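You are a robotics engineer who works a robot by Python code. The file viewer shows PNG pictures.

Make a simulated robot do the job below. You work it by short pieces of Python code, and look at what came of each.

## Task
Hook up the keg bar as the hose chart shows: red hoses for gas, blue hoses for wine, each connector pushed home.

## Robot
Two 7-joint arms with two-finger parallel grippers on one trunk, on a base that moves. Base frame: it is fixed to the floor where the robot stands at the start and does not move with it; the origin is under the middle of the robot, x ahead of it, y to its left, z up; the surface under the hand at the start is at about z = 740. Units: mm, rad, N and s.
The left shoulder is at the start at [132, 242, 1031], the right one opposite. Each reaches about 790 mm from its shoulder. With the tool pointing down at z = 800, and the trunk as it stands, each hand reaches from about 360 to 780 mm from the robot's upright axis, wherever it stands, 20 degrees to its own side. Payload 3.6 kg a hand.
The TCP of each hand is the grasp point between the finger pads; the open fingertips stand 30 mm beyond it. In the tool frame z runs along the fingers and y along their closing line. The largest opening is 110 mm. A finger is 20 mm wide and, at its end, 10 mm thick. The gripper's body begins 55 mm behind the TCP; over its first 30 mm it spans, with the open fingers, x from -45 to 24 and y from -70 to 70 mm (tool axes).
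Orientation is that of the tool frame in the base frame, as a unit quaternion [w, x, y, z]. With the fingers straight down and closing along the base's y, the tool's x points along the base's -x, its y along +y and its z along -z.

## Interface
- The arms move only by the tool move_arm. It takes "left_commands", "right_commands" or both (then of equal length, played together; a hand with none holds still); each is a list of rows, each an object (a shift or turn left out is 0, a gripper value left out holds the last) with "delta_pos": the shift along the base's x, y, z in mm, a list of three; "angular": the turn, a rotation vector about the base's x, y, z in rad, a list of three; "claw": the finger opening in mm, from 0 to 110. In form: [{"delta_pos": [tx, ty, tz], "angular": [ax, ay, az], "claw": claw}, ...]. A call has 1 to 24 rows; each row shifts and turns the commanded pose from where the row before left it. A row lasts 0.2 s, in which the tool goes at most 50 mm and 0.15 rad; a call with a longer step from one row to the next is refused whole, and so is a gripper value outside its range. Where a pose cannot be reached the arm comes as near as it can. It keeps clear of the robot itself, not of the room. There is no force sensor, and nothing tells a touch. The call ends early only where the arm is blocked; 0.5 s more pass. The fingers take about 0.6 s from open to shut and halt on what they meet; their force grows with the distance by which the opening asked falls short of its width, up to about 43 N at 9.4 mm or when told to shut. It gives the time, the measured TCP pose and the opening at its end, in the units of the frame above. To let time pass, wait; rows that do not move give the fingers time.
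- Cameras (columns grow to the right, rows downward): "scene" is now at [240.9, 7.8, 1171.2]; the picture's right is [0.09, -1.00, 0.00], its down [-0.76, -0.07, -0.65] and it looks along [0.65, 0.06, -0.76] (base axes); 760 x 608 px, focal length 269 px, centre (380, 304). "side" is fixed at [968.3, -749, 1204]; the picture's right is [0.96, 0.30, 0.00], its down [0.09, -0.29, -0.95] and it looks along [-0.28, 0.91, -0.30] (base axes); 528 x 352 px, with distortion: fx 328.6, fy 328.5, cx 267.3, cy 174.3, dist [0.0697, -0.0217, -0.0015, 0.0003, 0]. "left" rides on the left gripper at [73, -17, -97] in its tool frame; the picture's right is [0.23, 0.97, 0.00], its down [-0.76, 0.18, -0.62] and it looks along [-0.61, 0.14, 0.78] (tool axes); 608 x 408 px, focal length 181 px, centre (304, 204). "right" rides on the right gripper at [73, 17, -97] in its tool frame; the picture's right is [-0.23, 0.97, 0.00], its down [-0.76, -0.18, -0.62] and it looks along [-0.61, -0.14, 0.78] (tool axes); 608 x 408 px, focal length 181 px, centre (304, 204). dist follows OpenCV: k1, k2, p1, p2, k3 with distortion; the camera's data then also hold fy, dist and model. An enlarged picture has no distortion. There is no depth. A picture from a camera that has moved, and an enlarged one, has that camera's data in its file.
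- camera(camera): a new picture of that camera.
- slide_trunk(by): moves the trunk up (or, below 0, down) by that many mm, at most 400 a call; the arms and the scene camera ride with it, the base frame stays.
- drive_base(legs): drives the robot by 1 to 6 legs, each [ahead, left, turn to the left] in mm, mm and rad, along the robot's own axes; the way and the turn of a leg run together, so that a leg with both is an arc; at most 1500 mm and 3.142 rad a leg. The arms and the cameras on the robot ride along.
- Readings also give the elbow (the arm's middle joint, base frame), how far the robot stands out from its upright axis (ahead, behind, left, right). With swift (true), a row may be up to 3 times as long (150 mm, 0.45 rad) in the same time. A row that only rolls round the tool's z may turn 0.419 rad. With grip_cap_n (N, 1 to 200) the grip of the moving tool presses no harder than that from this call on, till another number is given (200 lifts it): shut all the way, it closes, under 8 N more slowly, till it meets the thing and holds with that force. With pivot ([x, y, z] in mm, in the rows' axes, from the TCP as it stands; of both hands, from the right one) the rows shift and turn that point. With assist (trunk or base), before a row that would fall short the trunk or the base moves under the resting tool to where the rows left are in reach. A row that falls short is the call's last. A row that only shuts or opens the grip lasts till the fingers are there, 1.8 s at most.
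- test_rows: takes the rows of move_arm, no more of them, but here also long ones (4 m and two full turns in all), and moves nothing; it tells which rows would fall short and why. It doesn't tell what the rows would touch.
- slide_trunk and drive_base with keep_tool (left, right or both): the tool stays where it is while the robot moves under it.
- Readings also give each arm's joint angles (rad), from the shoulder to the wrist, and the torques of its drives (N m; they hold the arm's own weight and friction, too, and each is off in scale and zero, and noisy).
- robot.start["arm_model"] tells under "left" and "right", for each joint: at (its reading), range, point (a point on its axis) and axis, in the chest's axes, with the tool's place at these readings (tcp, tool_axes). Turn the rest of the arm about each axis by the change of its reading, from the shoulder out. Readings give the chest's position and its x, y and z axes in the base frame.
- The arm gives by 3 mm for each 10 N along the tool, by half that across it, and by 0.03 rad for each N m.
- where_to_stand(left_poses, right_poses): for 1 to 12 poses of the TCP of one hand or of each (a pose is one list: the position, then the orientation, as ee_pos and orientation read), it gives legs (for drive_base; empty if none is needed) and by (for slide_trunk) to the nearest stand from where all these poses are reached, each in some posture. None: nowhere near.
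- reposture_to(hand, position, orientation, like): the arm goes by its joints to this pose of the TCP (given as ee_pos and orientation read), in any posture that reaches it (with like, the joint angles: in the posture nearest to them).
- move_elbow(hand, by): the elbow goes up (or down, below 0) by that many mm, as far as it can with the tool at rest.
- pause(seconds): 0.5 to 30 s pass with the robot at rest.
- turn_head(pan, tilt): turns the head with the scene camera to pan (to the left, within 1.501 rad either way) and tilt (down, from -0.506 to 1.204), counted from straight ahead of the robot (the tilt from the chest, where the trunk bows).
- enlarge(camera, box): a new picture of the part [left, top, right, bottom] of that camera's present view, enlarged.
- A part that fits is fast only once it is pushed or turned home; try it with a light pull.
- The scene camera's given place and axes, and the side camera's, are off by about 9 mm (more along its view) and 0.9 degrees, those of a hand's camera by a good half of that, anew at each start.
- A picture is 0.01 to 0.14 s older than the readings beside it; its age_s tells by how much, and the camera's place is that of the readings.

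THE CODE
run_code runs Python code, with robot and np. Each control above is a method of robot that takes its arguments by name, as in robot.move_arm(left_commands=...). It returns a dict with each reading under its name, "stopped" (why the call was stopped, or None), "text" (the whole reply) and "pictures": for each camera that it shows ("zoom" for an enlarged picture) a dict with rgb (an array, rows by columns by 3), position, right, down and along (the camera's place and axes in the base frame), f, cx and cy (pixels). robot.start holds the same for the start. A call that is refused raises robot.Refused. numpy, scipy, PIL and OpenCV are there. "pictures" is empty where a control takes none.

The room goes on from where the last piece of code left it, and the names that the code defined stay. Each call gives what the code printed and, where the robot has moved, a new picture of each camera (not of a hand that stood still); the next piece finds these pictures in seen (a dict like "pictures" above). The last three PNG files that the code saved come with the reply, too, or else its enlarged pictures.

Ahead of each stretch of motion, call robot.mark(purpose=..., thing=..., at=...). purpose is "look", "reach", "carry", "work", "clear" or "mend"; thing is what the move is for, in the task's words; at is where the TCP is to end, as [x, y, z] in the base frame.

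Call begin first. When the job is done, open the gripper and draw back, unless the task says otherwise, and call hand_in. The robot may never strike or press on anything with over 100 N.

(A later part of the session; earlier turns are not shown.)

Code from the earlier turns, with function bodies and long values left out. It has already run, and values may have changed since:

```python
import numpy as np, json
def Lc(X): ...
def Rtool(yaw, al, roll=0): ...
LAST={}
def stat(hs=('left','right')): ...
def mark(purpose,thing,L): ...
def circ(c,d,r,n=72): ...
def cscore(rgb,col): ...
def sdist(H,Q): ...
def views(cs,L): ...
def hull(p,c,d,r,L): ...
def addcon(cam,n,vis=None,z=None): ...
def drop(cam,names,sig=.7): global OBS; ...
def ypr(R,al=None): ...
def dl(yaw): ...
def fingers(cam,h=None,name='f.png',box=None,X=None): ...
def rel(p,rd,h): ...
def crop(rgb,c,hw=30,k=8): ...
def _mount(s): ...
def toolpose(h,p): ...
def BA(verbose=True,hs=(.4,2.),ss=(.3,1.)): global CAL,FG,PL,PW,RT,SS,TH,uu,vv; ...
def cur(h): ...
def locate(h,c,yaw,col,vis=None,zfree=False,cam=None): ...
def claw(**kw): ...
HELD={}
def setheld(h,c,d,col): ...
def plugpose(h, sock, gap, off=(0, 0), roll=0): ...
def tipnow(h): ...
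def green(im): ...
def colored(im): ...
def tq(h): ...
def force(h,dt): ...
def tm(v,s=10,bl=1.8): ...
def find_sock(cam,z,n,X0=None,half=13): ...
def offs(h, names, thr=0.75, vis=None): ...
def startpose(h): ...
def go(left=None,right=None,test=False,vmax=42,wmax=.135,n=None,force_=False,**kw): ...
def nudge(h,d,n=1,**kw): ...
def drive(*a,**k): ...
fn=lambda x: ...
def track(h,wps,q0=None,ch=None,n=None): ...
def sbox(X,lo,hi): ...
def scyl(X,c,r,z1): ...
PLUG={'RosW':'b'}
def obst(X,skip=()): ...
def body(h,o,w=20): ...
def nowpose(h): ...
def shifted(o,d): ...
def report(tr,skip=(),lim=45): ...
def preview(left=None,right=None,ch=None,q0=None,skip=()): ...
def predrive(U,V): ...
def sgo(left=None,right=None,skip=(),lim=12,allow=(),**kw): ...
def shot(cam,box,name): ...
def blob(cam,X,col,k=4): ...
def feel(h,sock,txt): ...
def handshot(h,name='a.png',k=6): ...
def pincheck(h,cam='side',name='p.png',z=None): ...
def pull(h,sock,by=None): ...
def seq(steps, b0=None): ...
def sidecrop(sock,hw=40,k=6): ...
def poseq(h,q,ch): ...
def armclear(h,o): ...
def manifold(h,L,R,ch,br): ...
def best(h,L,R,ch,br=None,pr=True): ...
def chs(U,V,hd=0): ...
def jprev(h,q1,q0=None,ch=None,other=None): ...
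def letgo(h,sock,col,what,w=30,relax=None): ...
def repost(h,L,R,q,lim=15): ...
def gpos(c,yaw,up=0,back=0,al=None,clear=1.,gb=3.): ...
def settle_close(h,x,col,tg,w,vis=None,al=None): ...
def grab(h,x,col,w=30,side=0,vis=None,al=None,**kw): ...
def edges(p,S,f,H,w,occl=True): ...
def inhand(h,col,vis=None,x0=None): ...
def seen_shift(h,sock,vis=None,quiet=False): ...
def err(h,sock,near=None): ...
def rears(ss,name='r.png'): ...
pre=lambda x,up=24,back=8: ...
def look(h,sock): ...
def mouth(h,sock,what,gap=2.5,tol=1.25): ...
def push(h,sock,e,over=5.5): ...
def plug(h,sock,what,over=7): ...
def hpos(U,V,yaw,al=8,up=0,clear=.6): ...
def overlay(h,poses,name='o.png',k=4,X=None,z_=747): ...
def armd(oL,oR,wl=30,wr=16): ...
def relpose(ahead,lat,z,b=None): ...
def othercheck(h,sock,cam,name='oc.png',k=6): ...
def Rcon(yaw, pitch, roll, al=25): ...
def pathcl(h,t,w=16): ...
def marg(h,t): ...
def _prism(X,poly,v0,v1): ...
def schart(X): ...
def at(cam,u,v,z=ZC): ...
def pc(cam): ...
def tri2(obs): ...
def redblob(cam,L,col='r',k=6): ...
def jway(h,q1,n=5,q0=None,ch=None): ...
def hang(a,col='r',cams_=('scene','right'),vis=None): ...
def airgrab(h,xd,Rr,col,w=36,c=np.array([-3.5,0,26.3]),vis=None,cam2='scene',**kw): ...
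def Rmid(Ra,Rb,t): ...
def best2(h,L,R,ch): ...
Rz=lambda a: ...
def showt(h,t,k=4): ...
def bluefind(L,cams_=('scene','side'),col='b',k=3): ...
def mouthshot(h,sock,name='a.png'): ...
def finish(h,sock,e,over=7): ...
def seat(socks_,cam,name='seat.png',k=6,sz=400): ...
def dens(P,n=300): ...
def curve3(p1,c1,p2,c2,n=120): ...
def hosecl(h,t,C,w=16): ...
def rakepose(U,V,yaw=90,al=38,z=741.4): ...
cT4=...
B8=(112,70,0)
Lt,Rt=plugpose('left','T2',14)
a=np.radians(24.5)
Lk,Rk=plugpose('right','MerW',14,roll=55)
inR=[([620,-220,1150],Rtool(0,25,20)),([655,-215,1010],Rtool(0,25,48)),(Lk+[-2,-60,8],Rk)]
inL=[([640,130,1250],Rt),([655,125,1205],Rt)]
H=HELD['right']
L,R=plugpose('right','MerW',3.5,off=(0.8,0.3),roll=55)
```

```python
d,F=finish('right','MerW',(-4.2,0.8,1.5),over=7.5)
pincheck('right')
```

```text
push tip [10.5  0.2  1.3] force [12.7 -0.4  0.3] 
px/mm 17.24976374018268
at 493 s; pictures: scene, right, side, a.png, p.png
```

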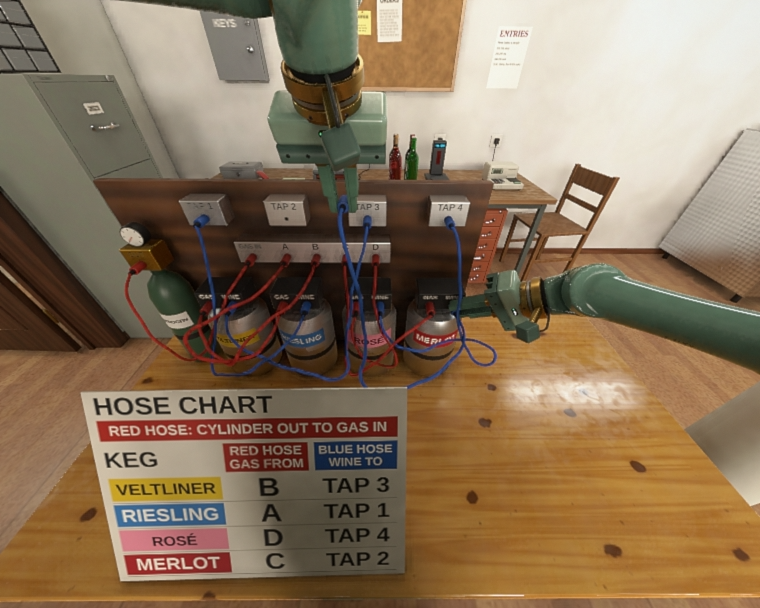

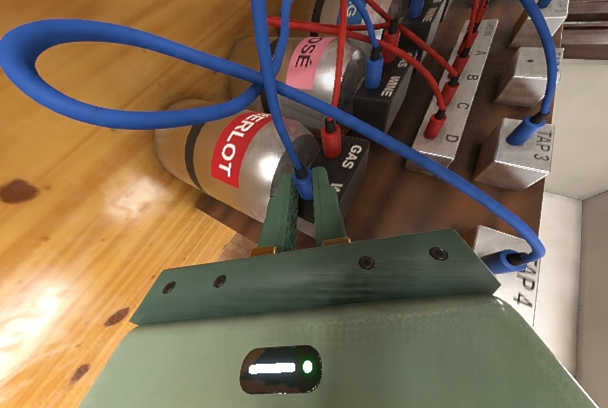

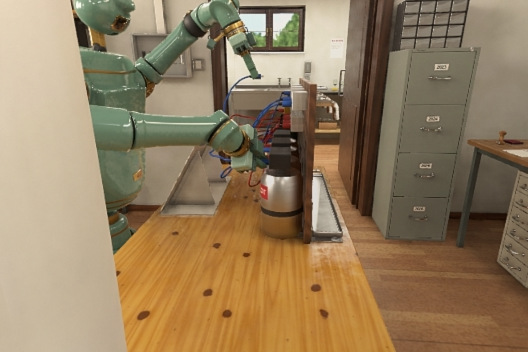

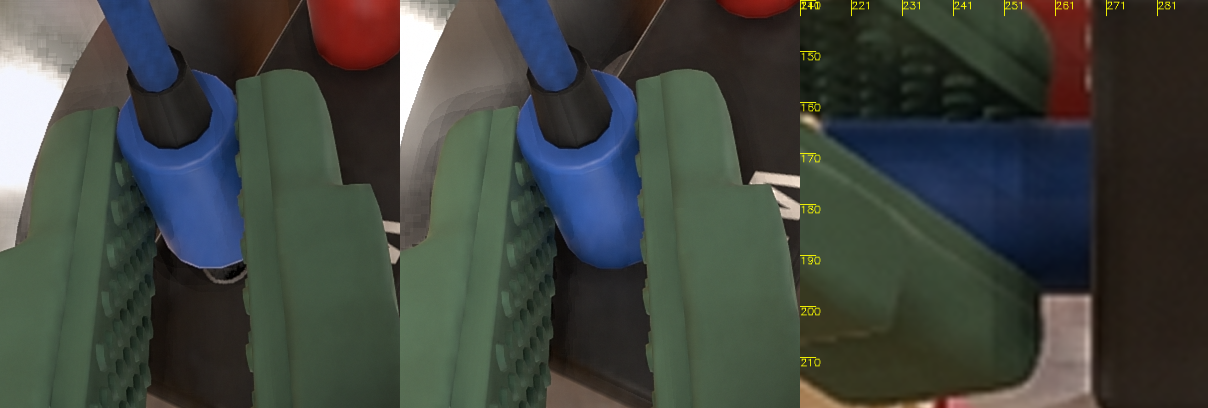

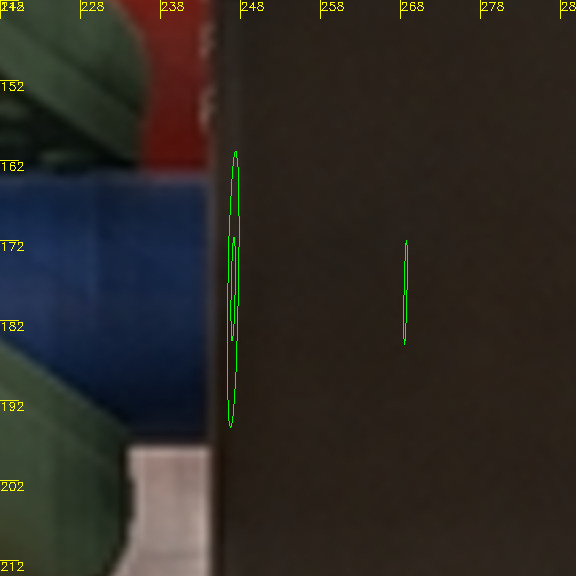

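```python
L0=Lc(cur('right')[0]);print(L0)
Rk=cur('right')[1];print(Lc(Rk[:,2]))
wr=[(L0+[-20,-40,28],None),(np.array([650,-215,1010.]),None),(np.array([600,-230,1100.]),None)]
Lt,Rt=plugpose('left','T2',14);print(Lt)
wl=[(Lt+[-15,-20,25],Rt),(Lt,Rt)]
print(hosecl('right',track('right',wr),cT4))
go(left=wl,right=wr,test=True)
tr={h:track(h,w) for h,w in(('left',wl),('right',wr))};n=max(len(t) for t in tr.values())
tr={h:track(h,w,None,None,n)[:n] for h,w in(('left',wl),('right',wr))}
print(report(tr,('MerW','T2')))
shot('side',[150,40,330,220],'s.png');shot('scene',[300,170,560,410],'c.png')
```

```text
[691.8 -99.8 974.9]
[ 0.4  0.7 -0.5]
[ 726.6  244.7 1138.1]
(36, 0, 'cam', array([ 560., -121.,  982.]))
7 rows: every row is in reach
clearance {('right', 'keg'): (13, 'finger', 0), ('right', 'plugs'): (44, 'finger', 0), ('left', 'tap'): (31, 'finger', 11)} of 12
{('right', 'keg'): (13, 'finger', 0), ('right', 'plugs'): (44, 'finger', 0), ('left', 'tap'): (31, 'finger', 11)}
at 493 s; pictures: scene, side, s.png, c.png
```

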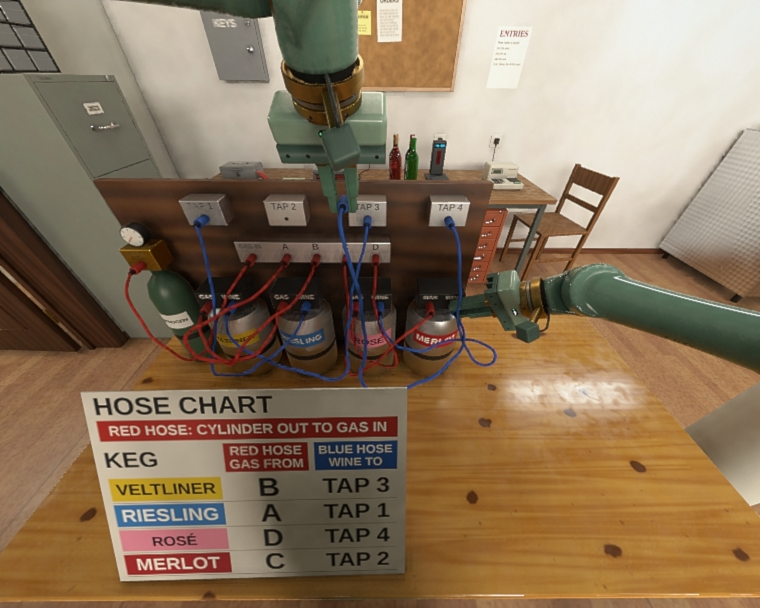

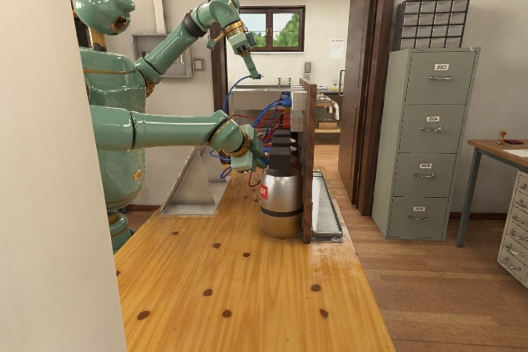

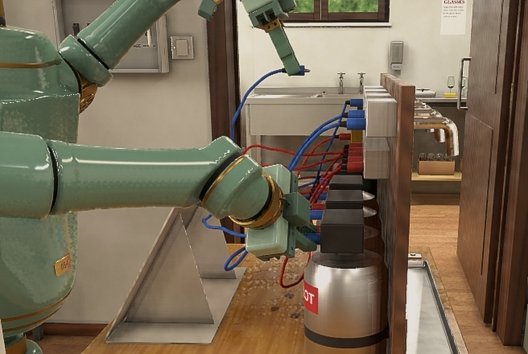

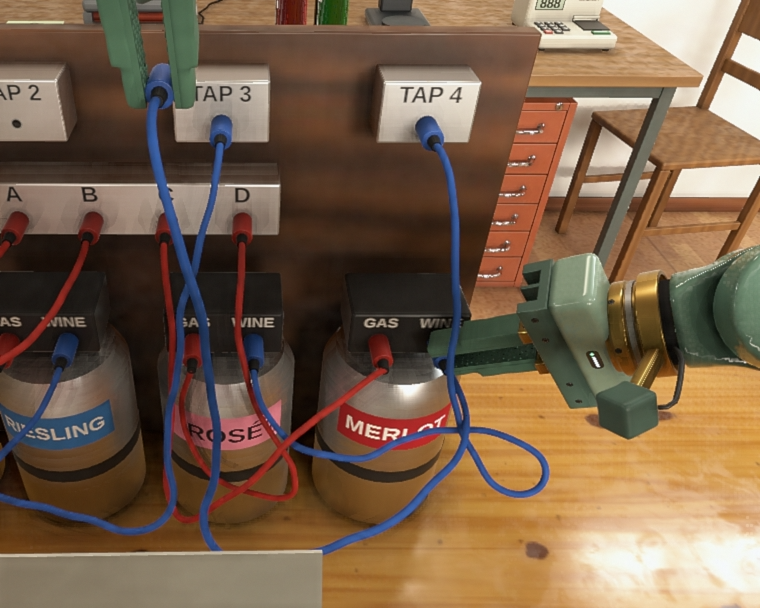

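```python
L0=letgo('right','MerW','b','blue hose connector in MERLOT wine socket',w=28)
wr=[(L0+[-20,-40,28],None),(np.array([640,-200,1020.]),None),(np.array([590,-230,1090.]),None)]
mark('clear','blue hose connector in MERLOT wine socket',wr[-1][0])
sgo(right=wr,skip=('MerW',))
mark('carry','blue hose connector to TAP 2',Lt)
sgo(left=wl,skip=('T2',),vmax=32)
IH=look('left','T2');print(IH)
```

```text
clearance {('right', 'keg'): (11, 'finger', 0), ('right', 'plugs'): (41, 'finger', 0)} of 11
clearance {('left', 'tap'): (31, 'finger', 7)} of 8
left in hand [-3.77, -0.05, 26.61] tilt 25.0 skew -0.1
  (T2 0.51) -> [0. 0. 0.]
tip - socket [-16.1   1.4  -1.3]
px/mm 13.45616197381539
(array([-3.8, -0.1, 26.6]), array([-0.9, -0. ,  0.4]))
at 498 s; pictures: scene, right, left, side, m.png, p.png
```

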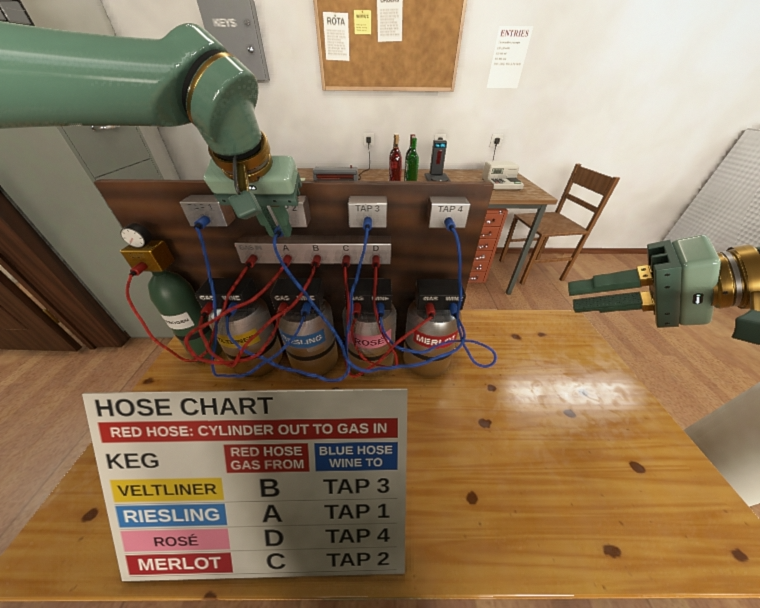

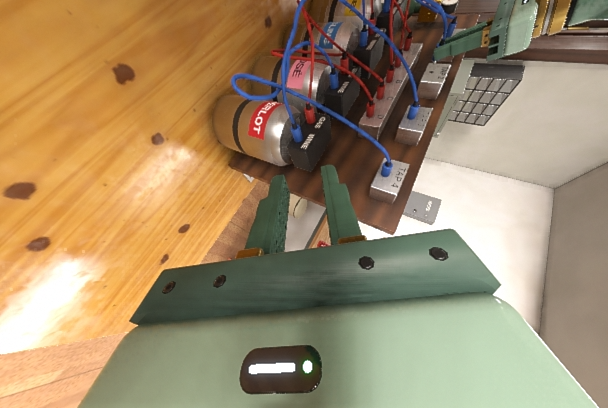

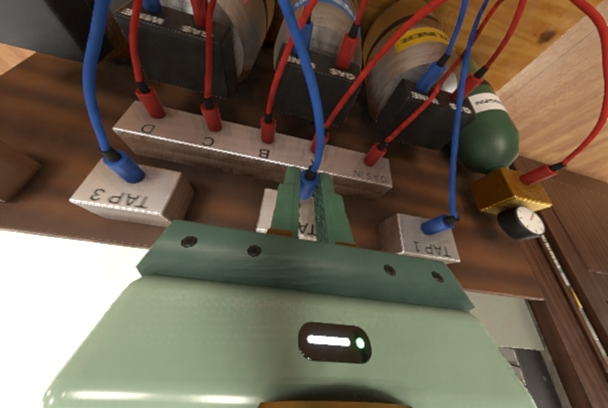

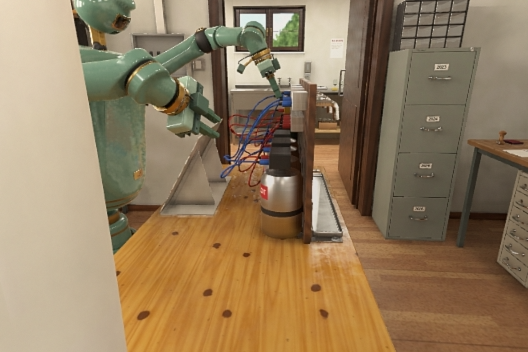

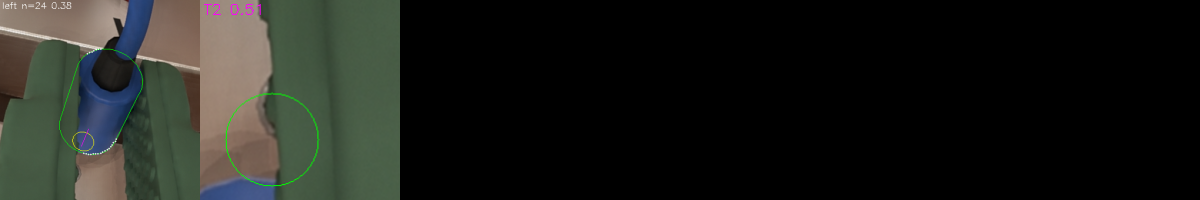

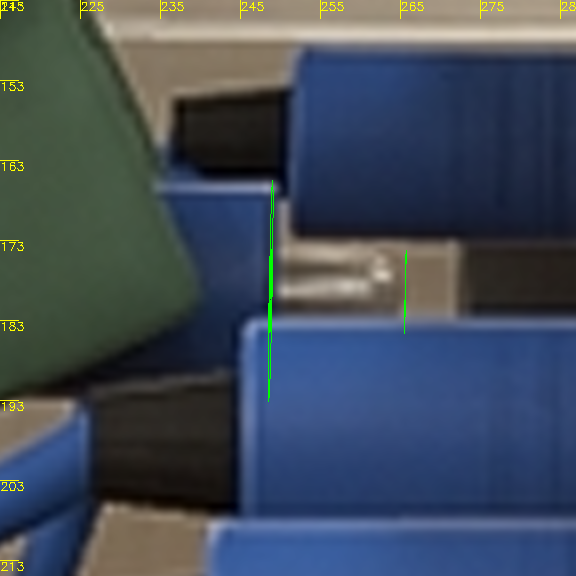

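```python
print(HELD)
L,R=plugpose('left','T2',3.0,off=(-0.4,0.6))
mark('work','blue hose connector into TAP 2',L+[12,0,0])
go(left=[(L,R)],vmax=9)
e=err('left','T2');mouthshot('left','T2');pincheck('left')
```

```text
{'left': {'c': array([-3.1,  0. , 25.8]), 'd': array([-0.9,  0. ,  0.4]), 'col': 'b'}}
  (T2 0.72) -> [0. 0. 0.]
left T2 tip - socket [-4.   0.1  1.4]
px/mm 13.487802964218341
at 499 s; pictures: scene, left, side, a.png, p.png
```

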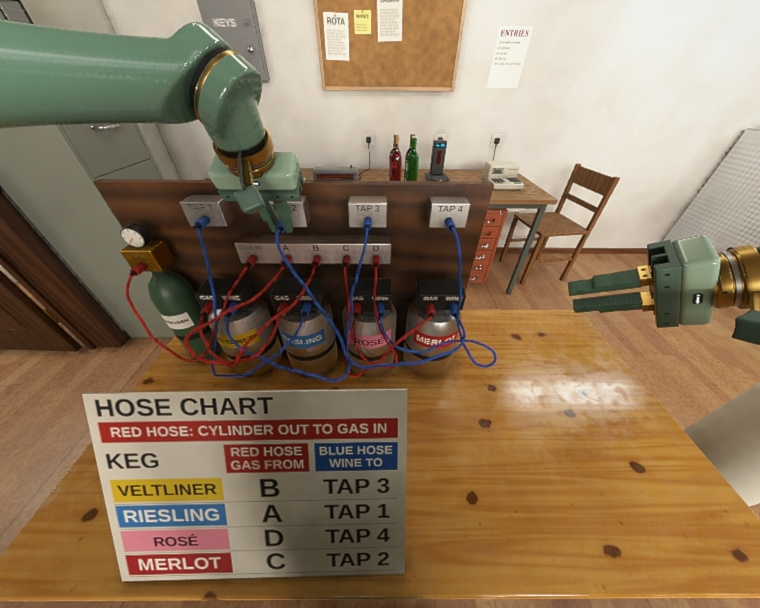

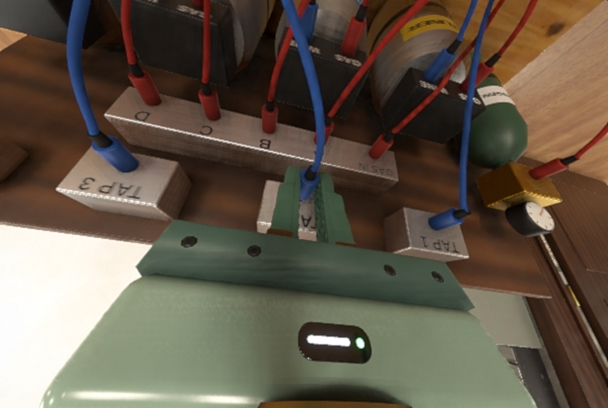

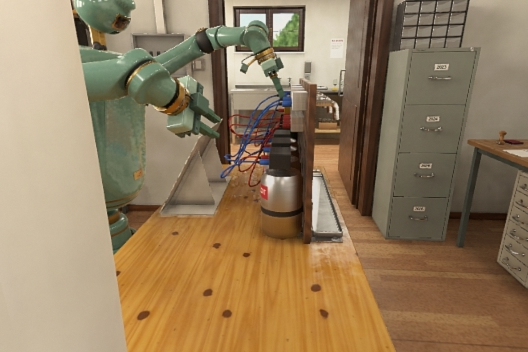

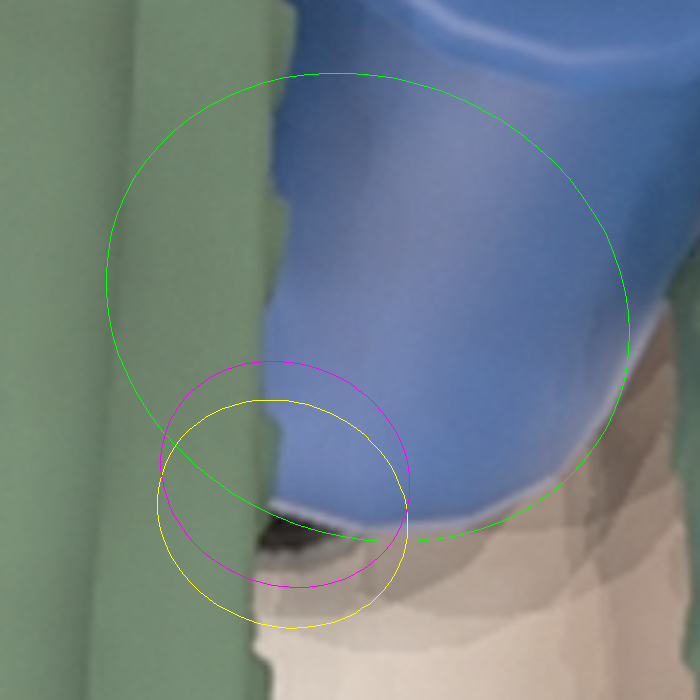

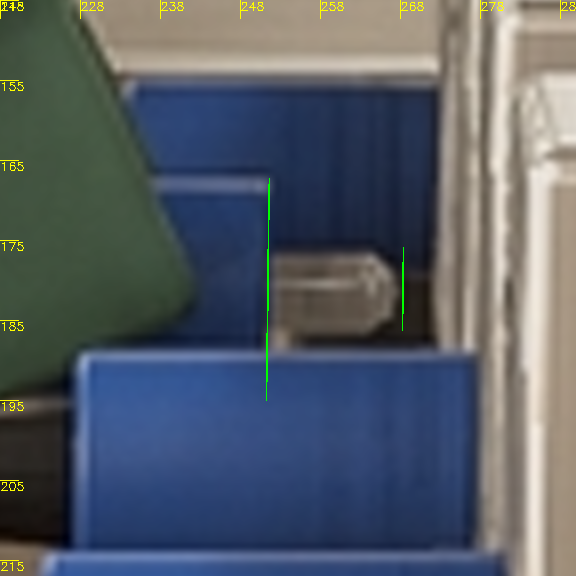

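```python
d,F=finish('left','T2',(-4.0,0.5,2.2),over=7.5)
pincheck('left')
```

```text
push tip [ 9.7 -0.2  0.3] force [19.7 -1.4  3.6] 
px/mm 13.495874675856067
at 501 s; pictures: scene, right, left, side, a.png, p.png
```

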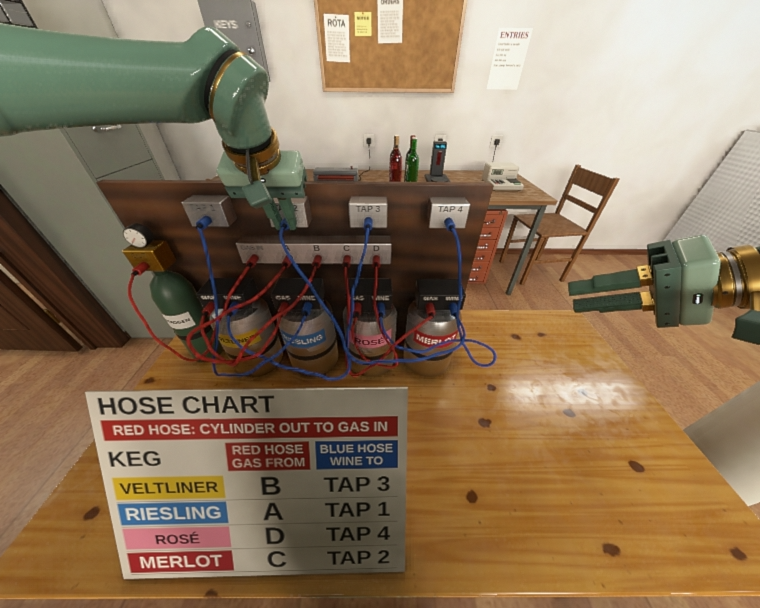

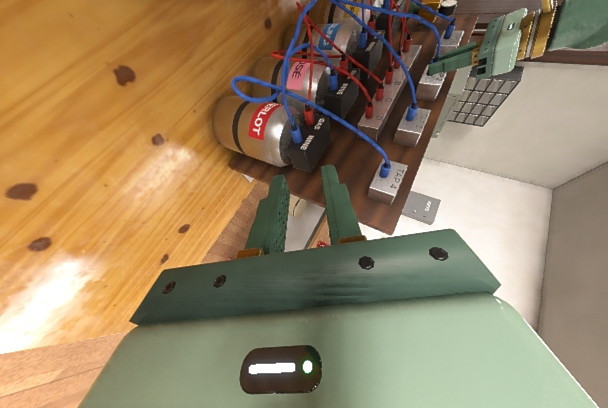

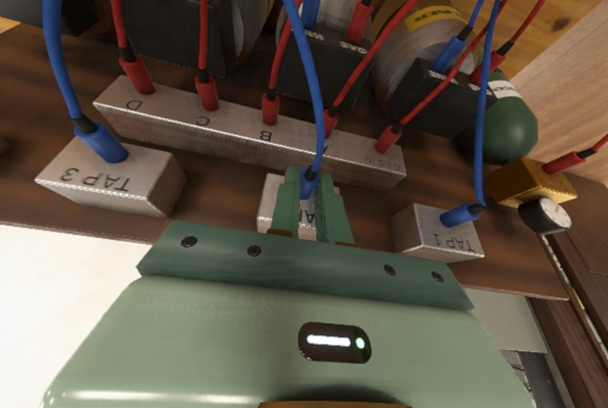

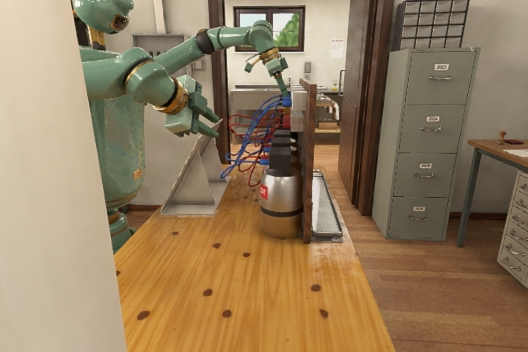

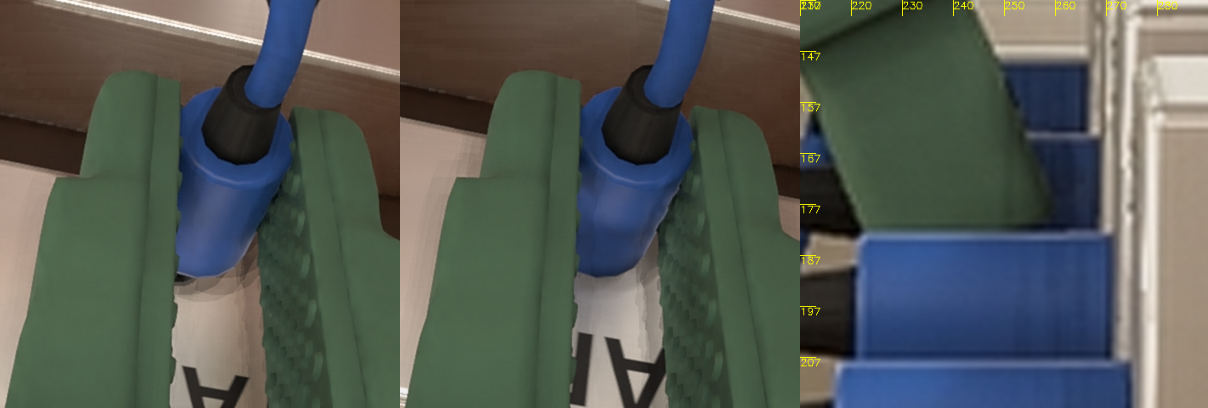

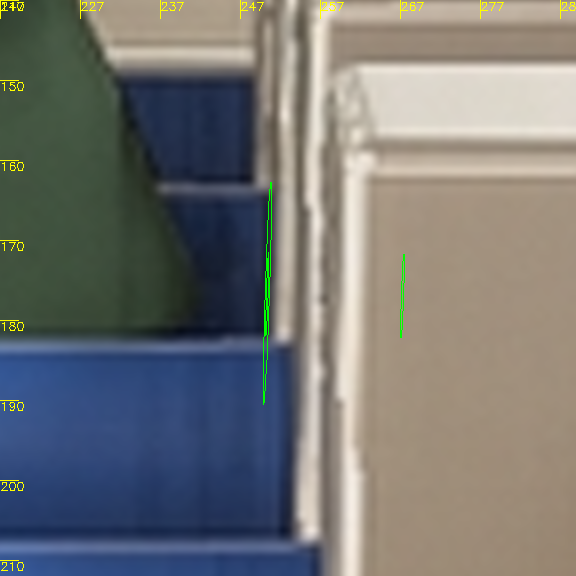

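```python
print(PLUG.keys())
rears(['MerW','MerG','RosW','RosG','RieW','RieG','VelW','VelG','D','C','B','A','IN','T4','T3','T1','OUT'])
```

```text
dict_keys(['RosW', 'RosG', 'D', 'MerG', 'C', 'VelW', 'T3', 'RieG', 'A', 'OUT', 'IN', 'RieW', 'T1', 'VelG', 'B', 'T4', 'MerW'])
at 501 s; pictures: none, as the robot has not moved
```

View /tmp/r.png

```text
The path /tmp/r.png does not exist. Please provide a valid path.
```

```python
import os;print(os.getcwd(),os.path.exists('r.png'))
rears(['MerW','MerG','RosW','RosG','RieW','RieG','VelW','VelG','OUT'],'r1.png')
rears(['D','C','B','A','IN','T4','T3','T1','T2'],'r2.png')
print(os.listdir('.'))
```

```text
/workdir/runs/start0 True
['a1.png', 'p1.png', 'now.json', '.link', 'r1.png', 'r.png', 'a2.png', '.new', 'a.png', 'top.png', 'tl.png', 'h1.png', '.mark', 'c.png', 's.png', 'sc.png', 'p.png', 'map.png', '.shown', 's2.png', 'h2.png', 's1.png', 'oc.png', 'd.png', 'l.png', 'z.png', 'a0.png', 'printed.txt', 'tr.png', 'r2.png', 'pics', 'seat2.png', 'zl.png', 'o.png', 'seat.png', 'f.png', 'm.png', 'b.png']
at 501 s; pictures: r1.png, r2.png
```

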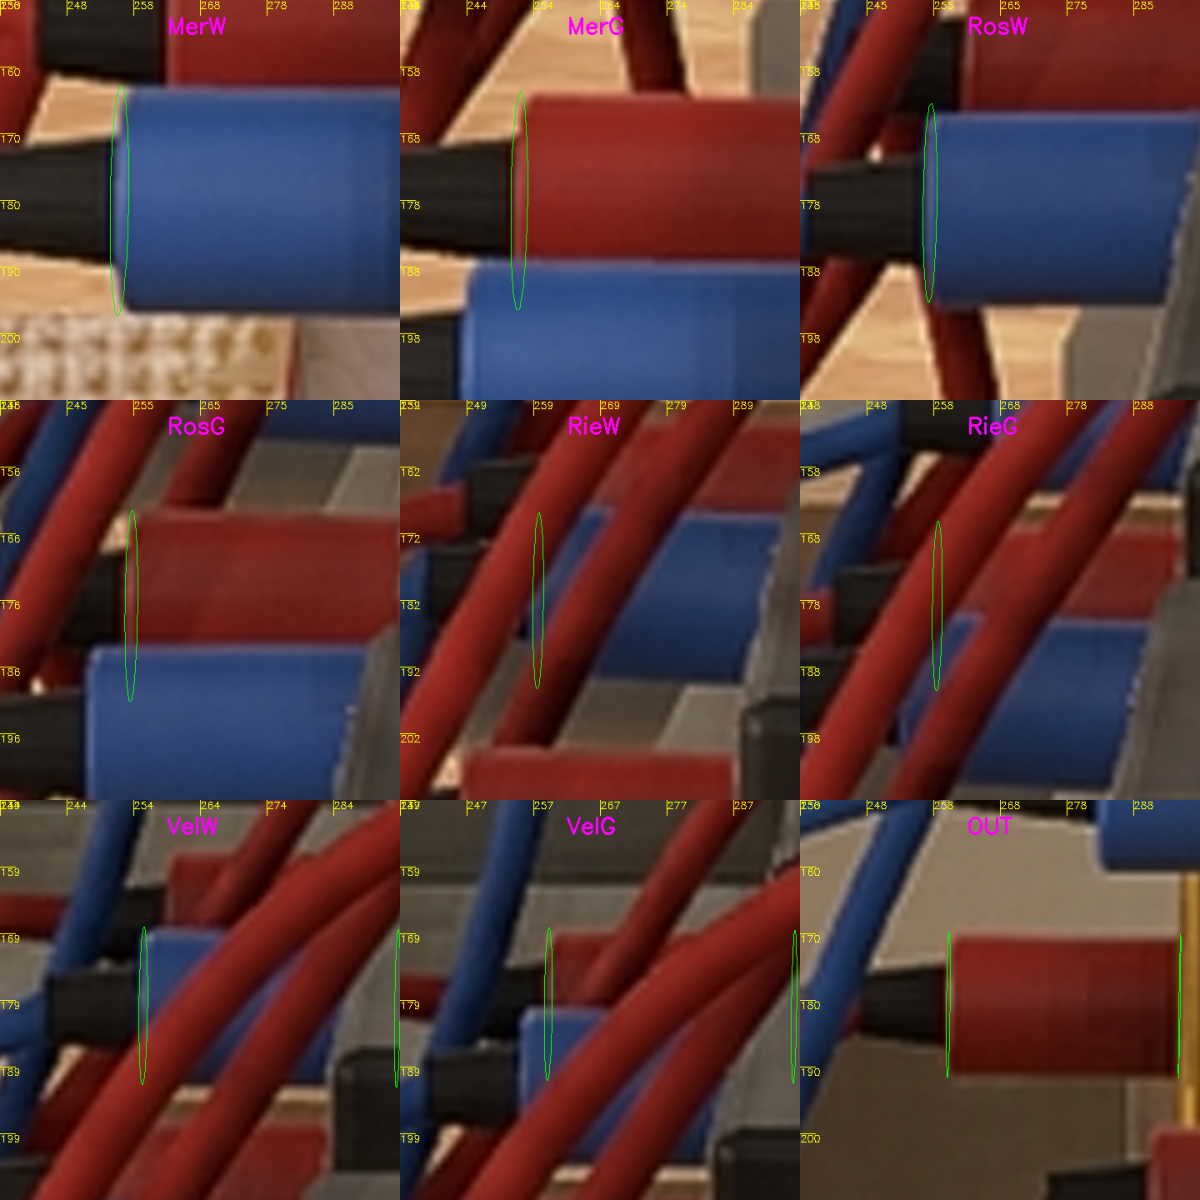

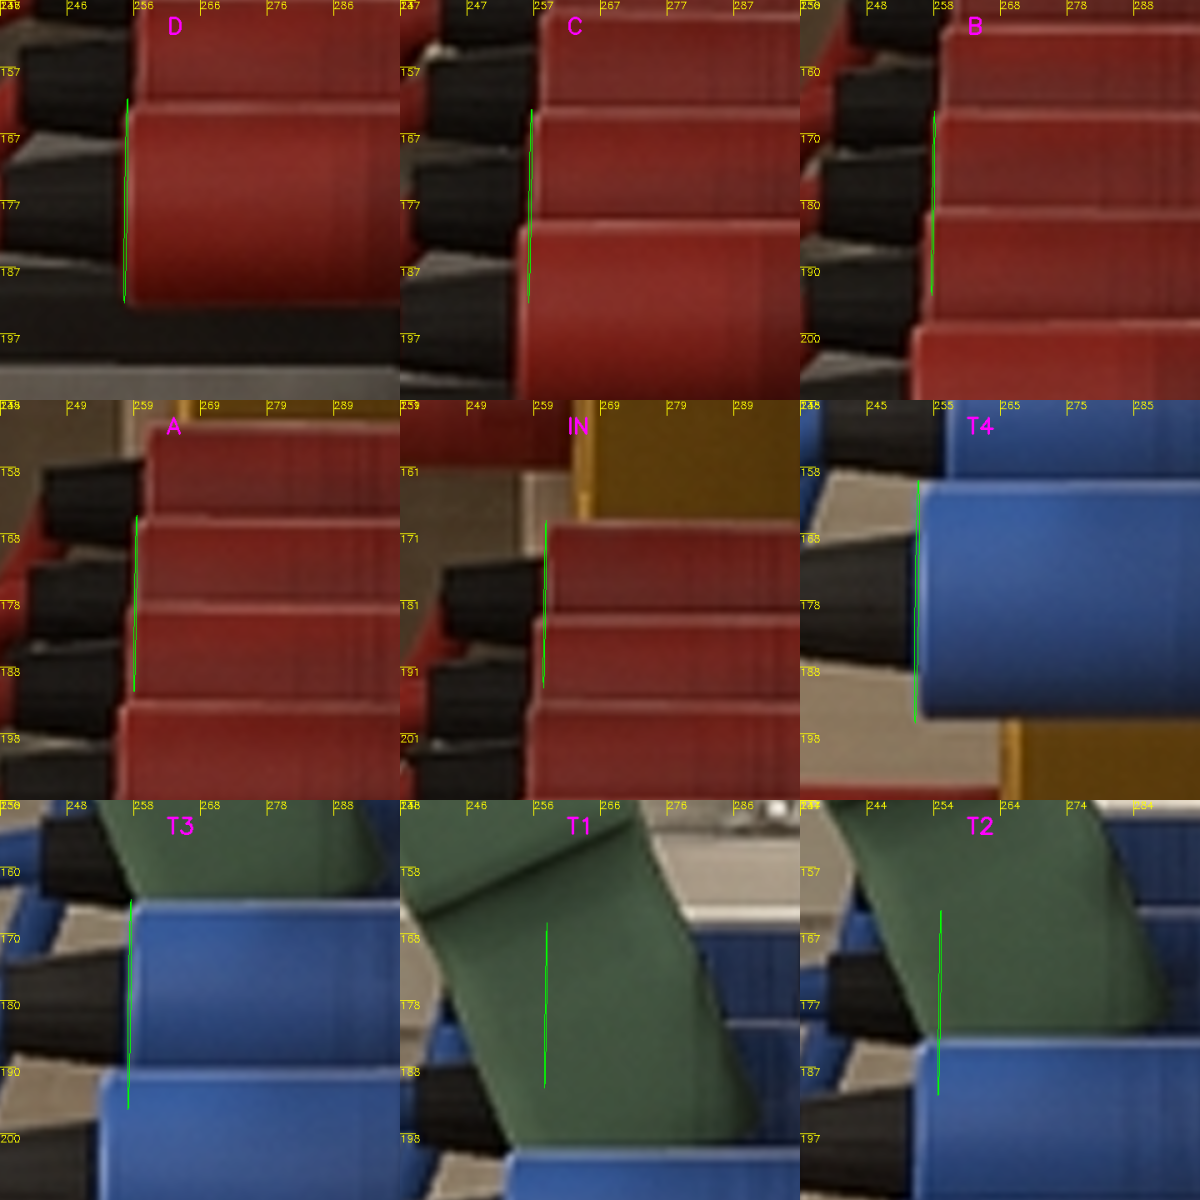

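```python
L0=letgo('left','T2','b','blue hose connector in TAP 2',w=32)
wl=[(L0+[-22,0,48],None),(np.array([630,255,1235.]),None,60)]
mark('clear','blue hose connector in TAP 2',wl[-1][0])
sgo(left=wl,skip=('T2',))
print(LAST['left_gripper_width'],LAST['right_gripper_width'])
rears(['T1','T2','T3'],'r2.png')
seat(['RieG','RieW','VelG','VelW','T2','T1'],'left','seat.png')
```

```text
clearance {('left', 'tap'): (11, 'finger', 0)} of 9
60.0 28.4
at 503 s; pictures: scene, left, side, r2.png, seat.png
```

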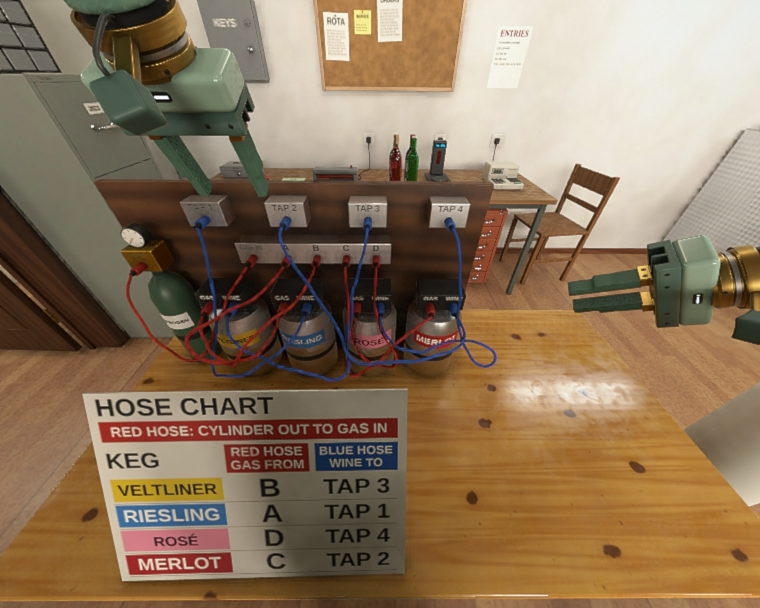

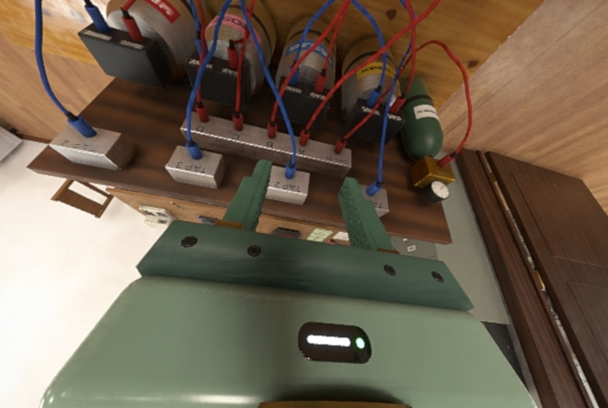

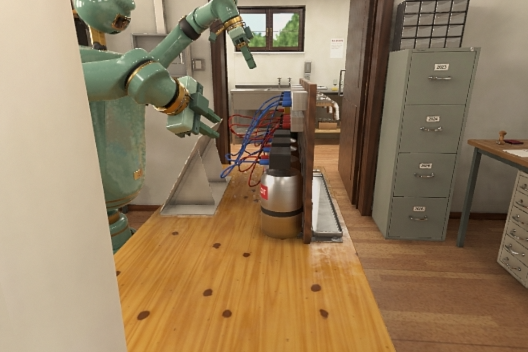

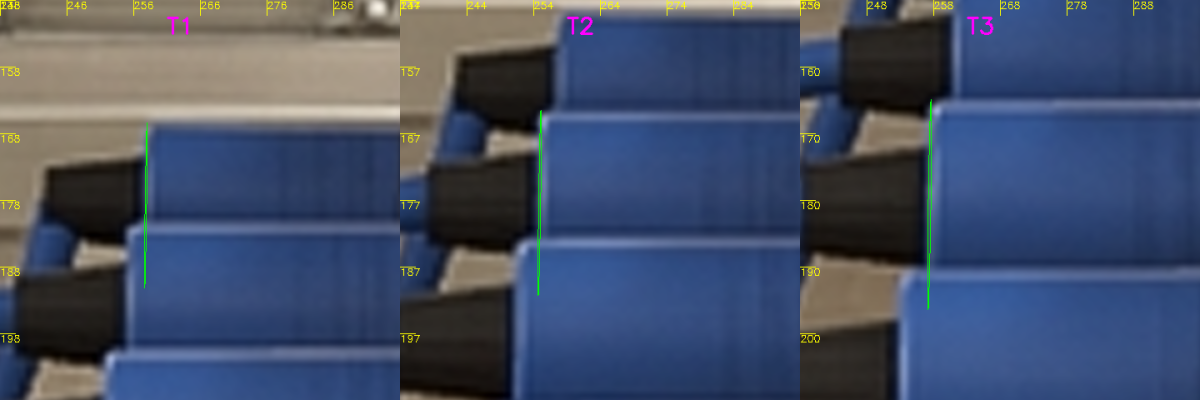

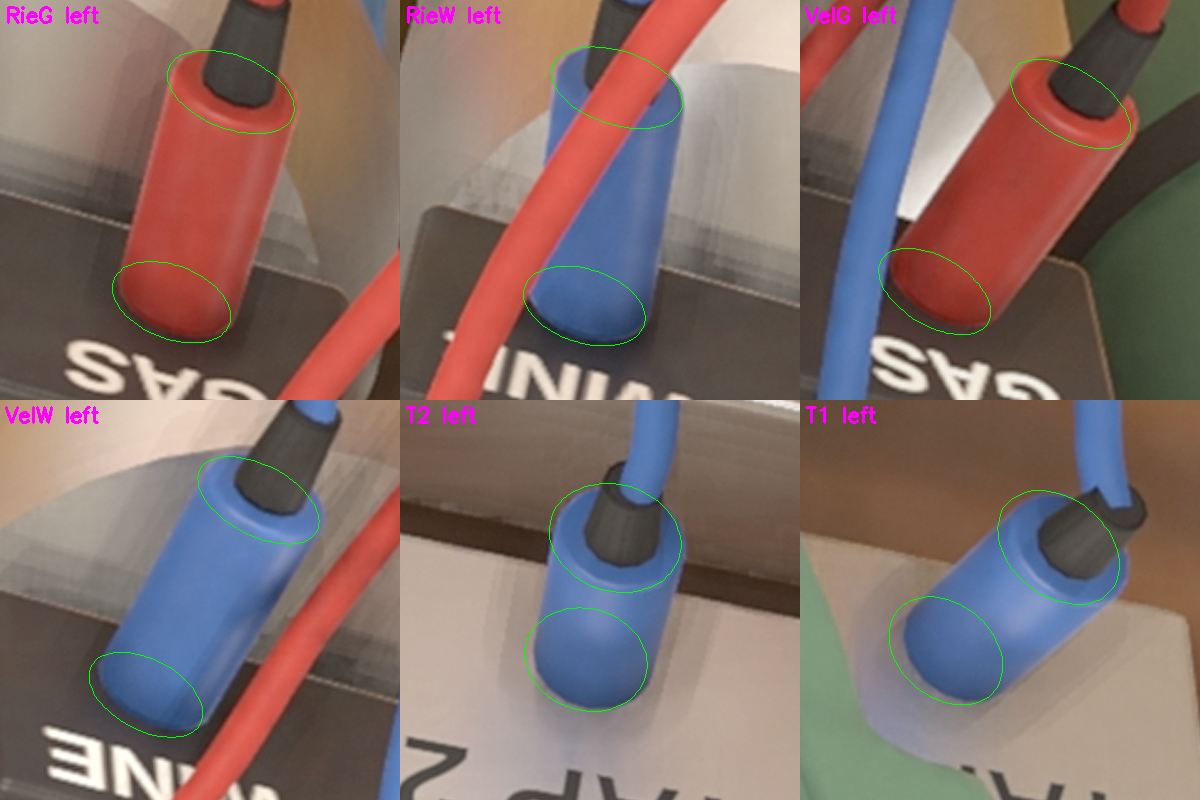

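```python
shot('scene',[115,190,345,390],'s1.png');shot('scene',[280,190,510,390],'s2.png');shot('left',[160,0,480,215],'l.png')
```

```text
at 503 s; pictures: s1.png, s2.png, l.png
```

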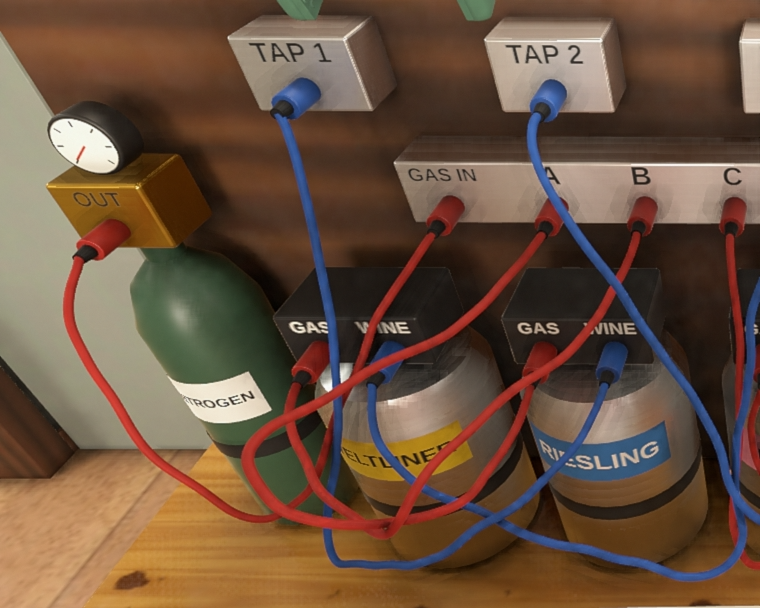

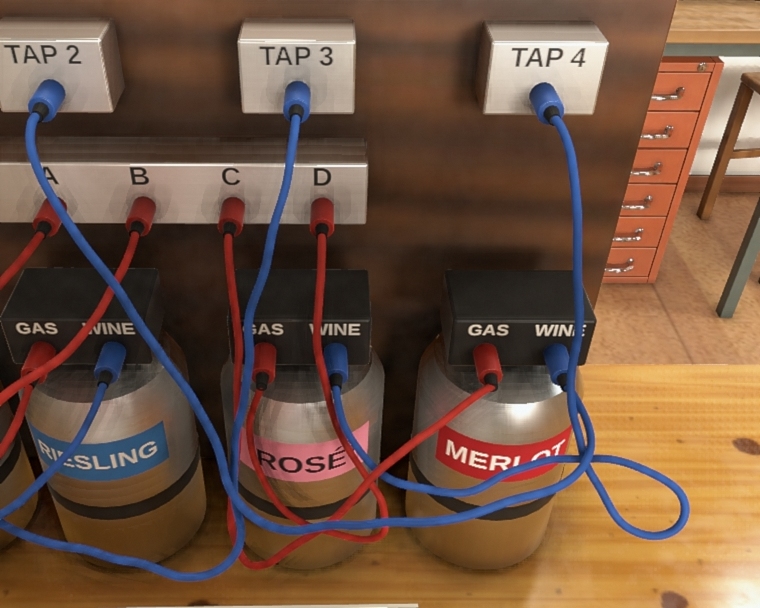

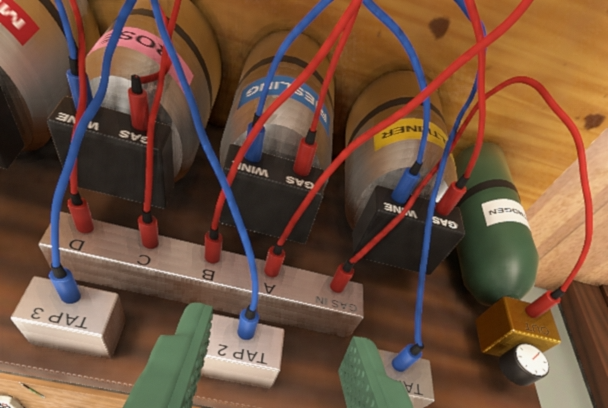

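Request:
hand_in()

```text
Handed in.
```

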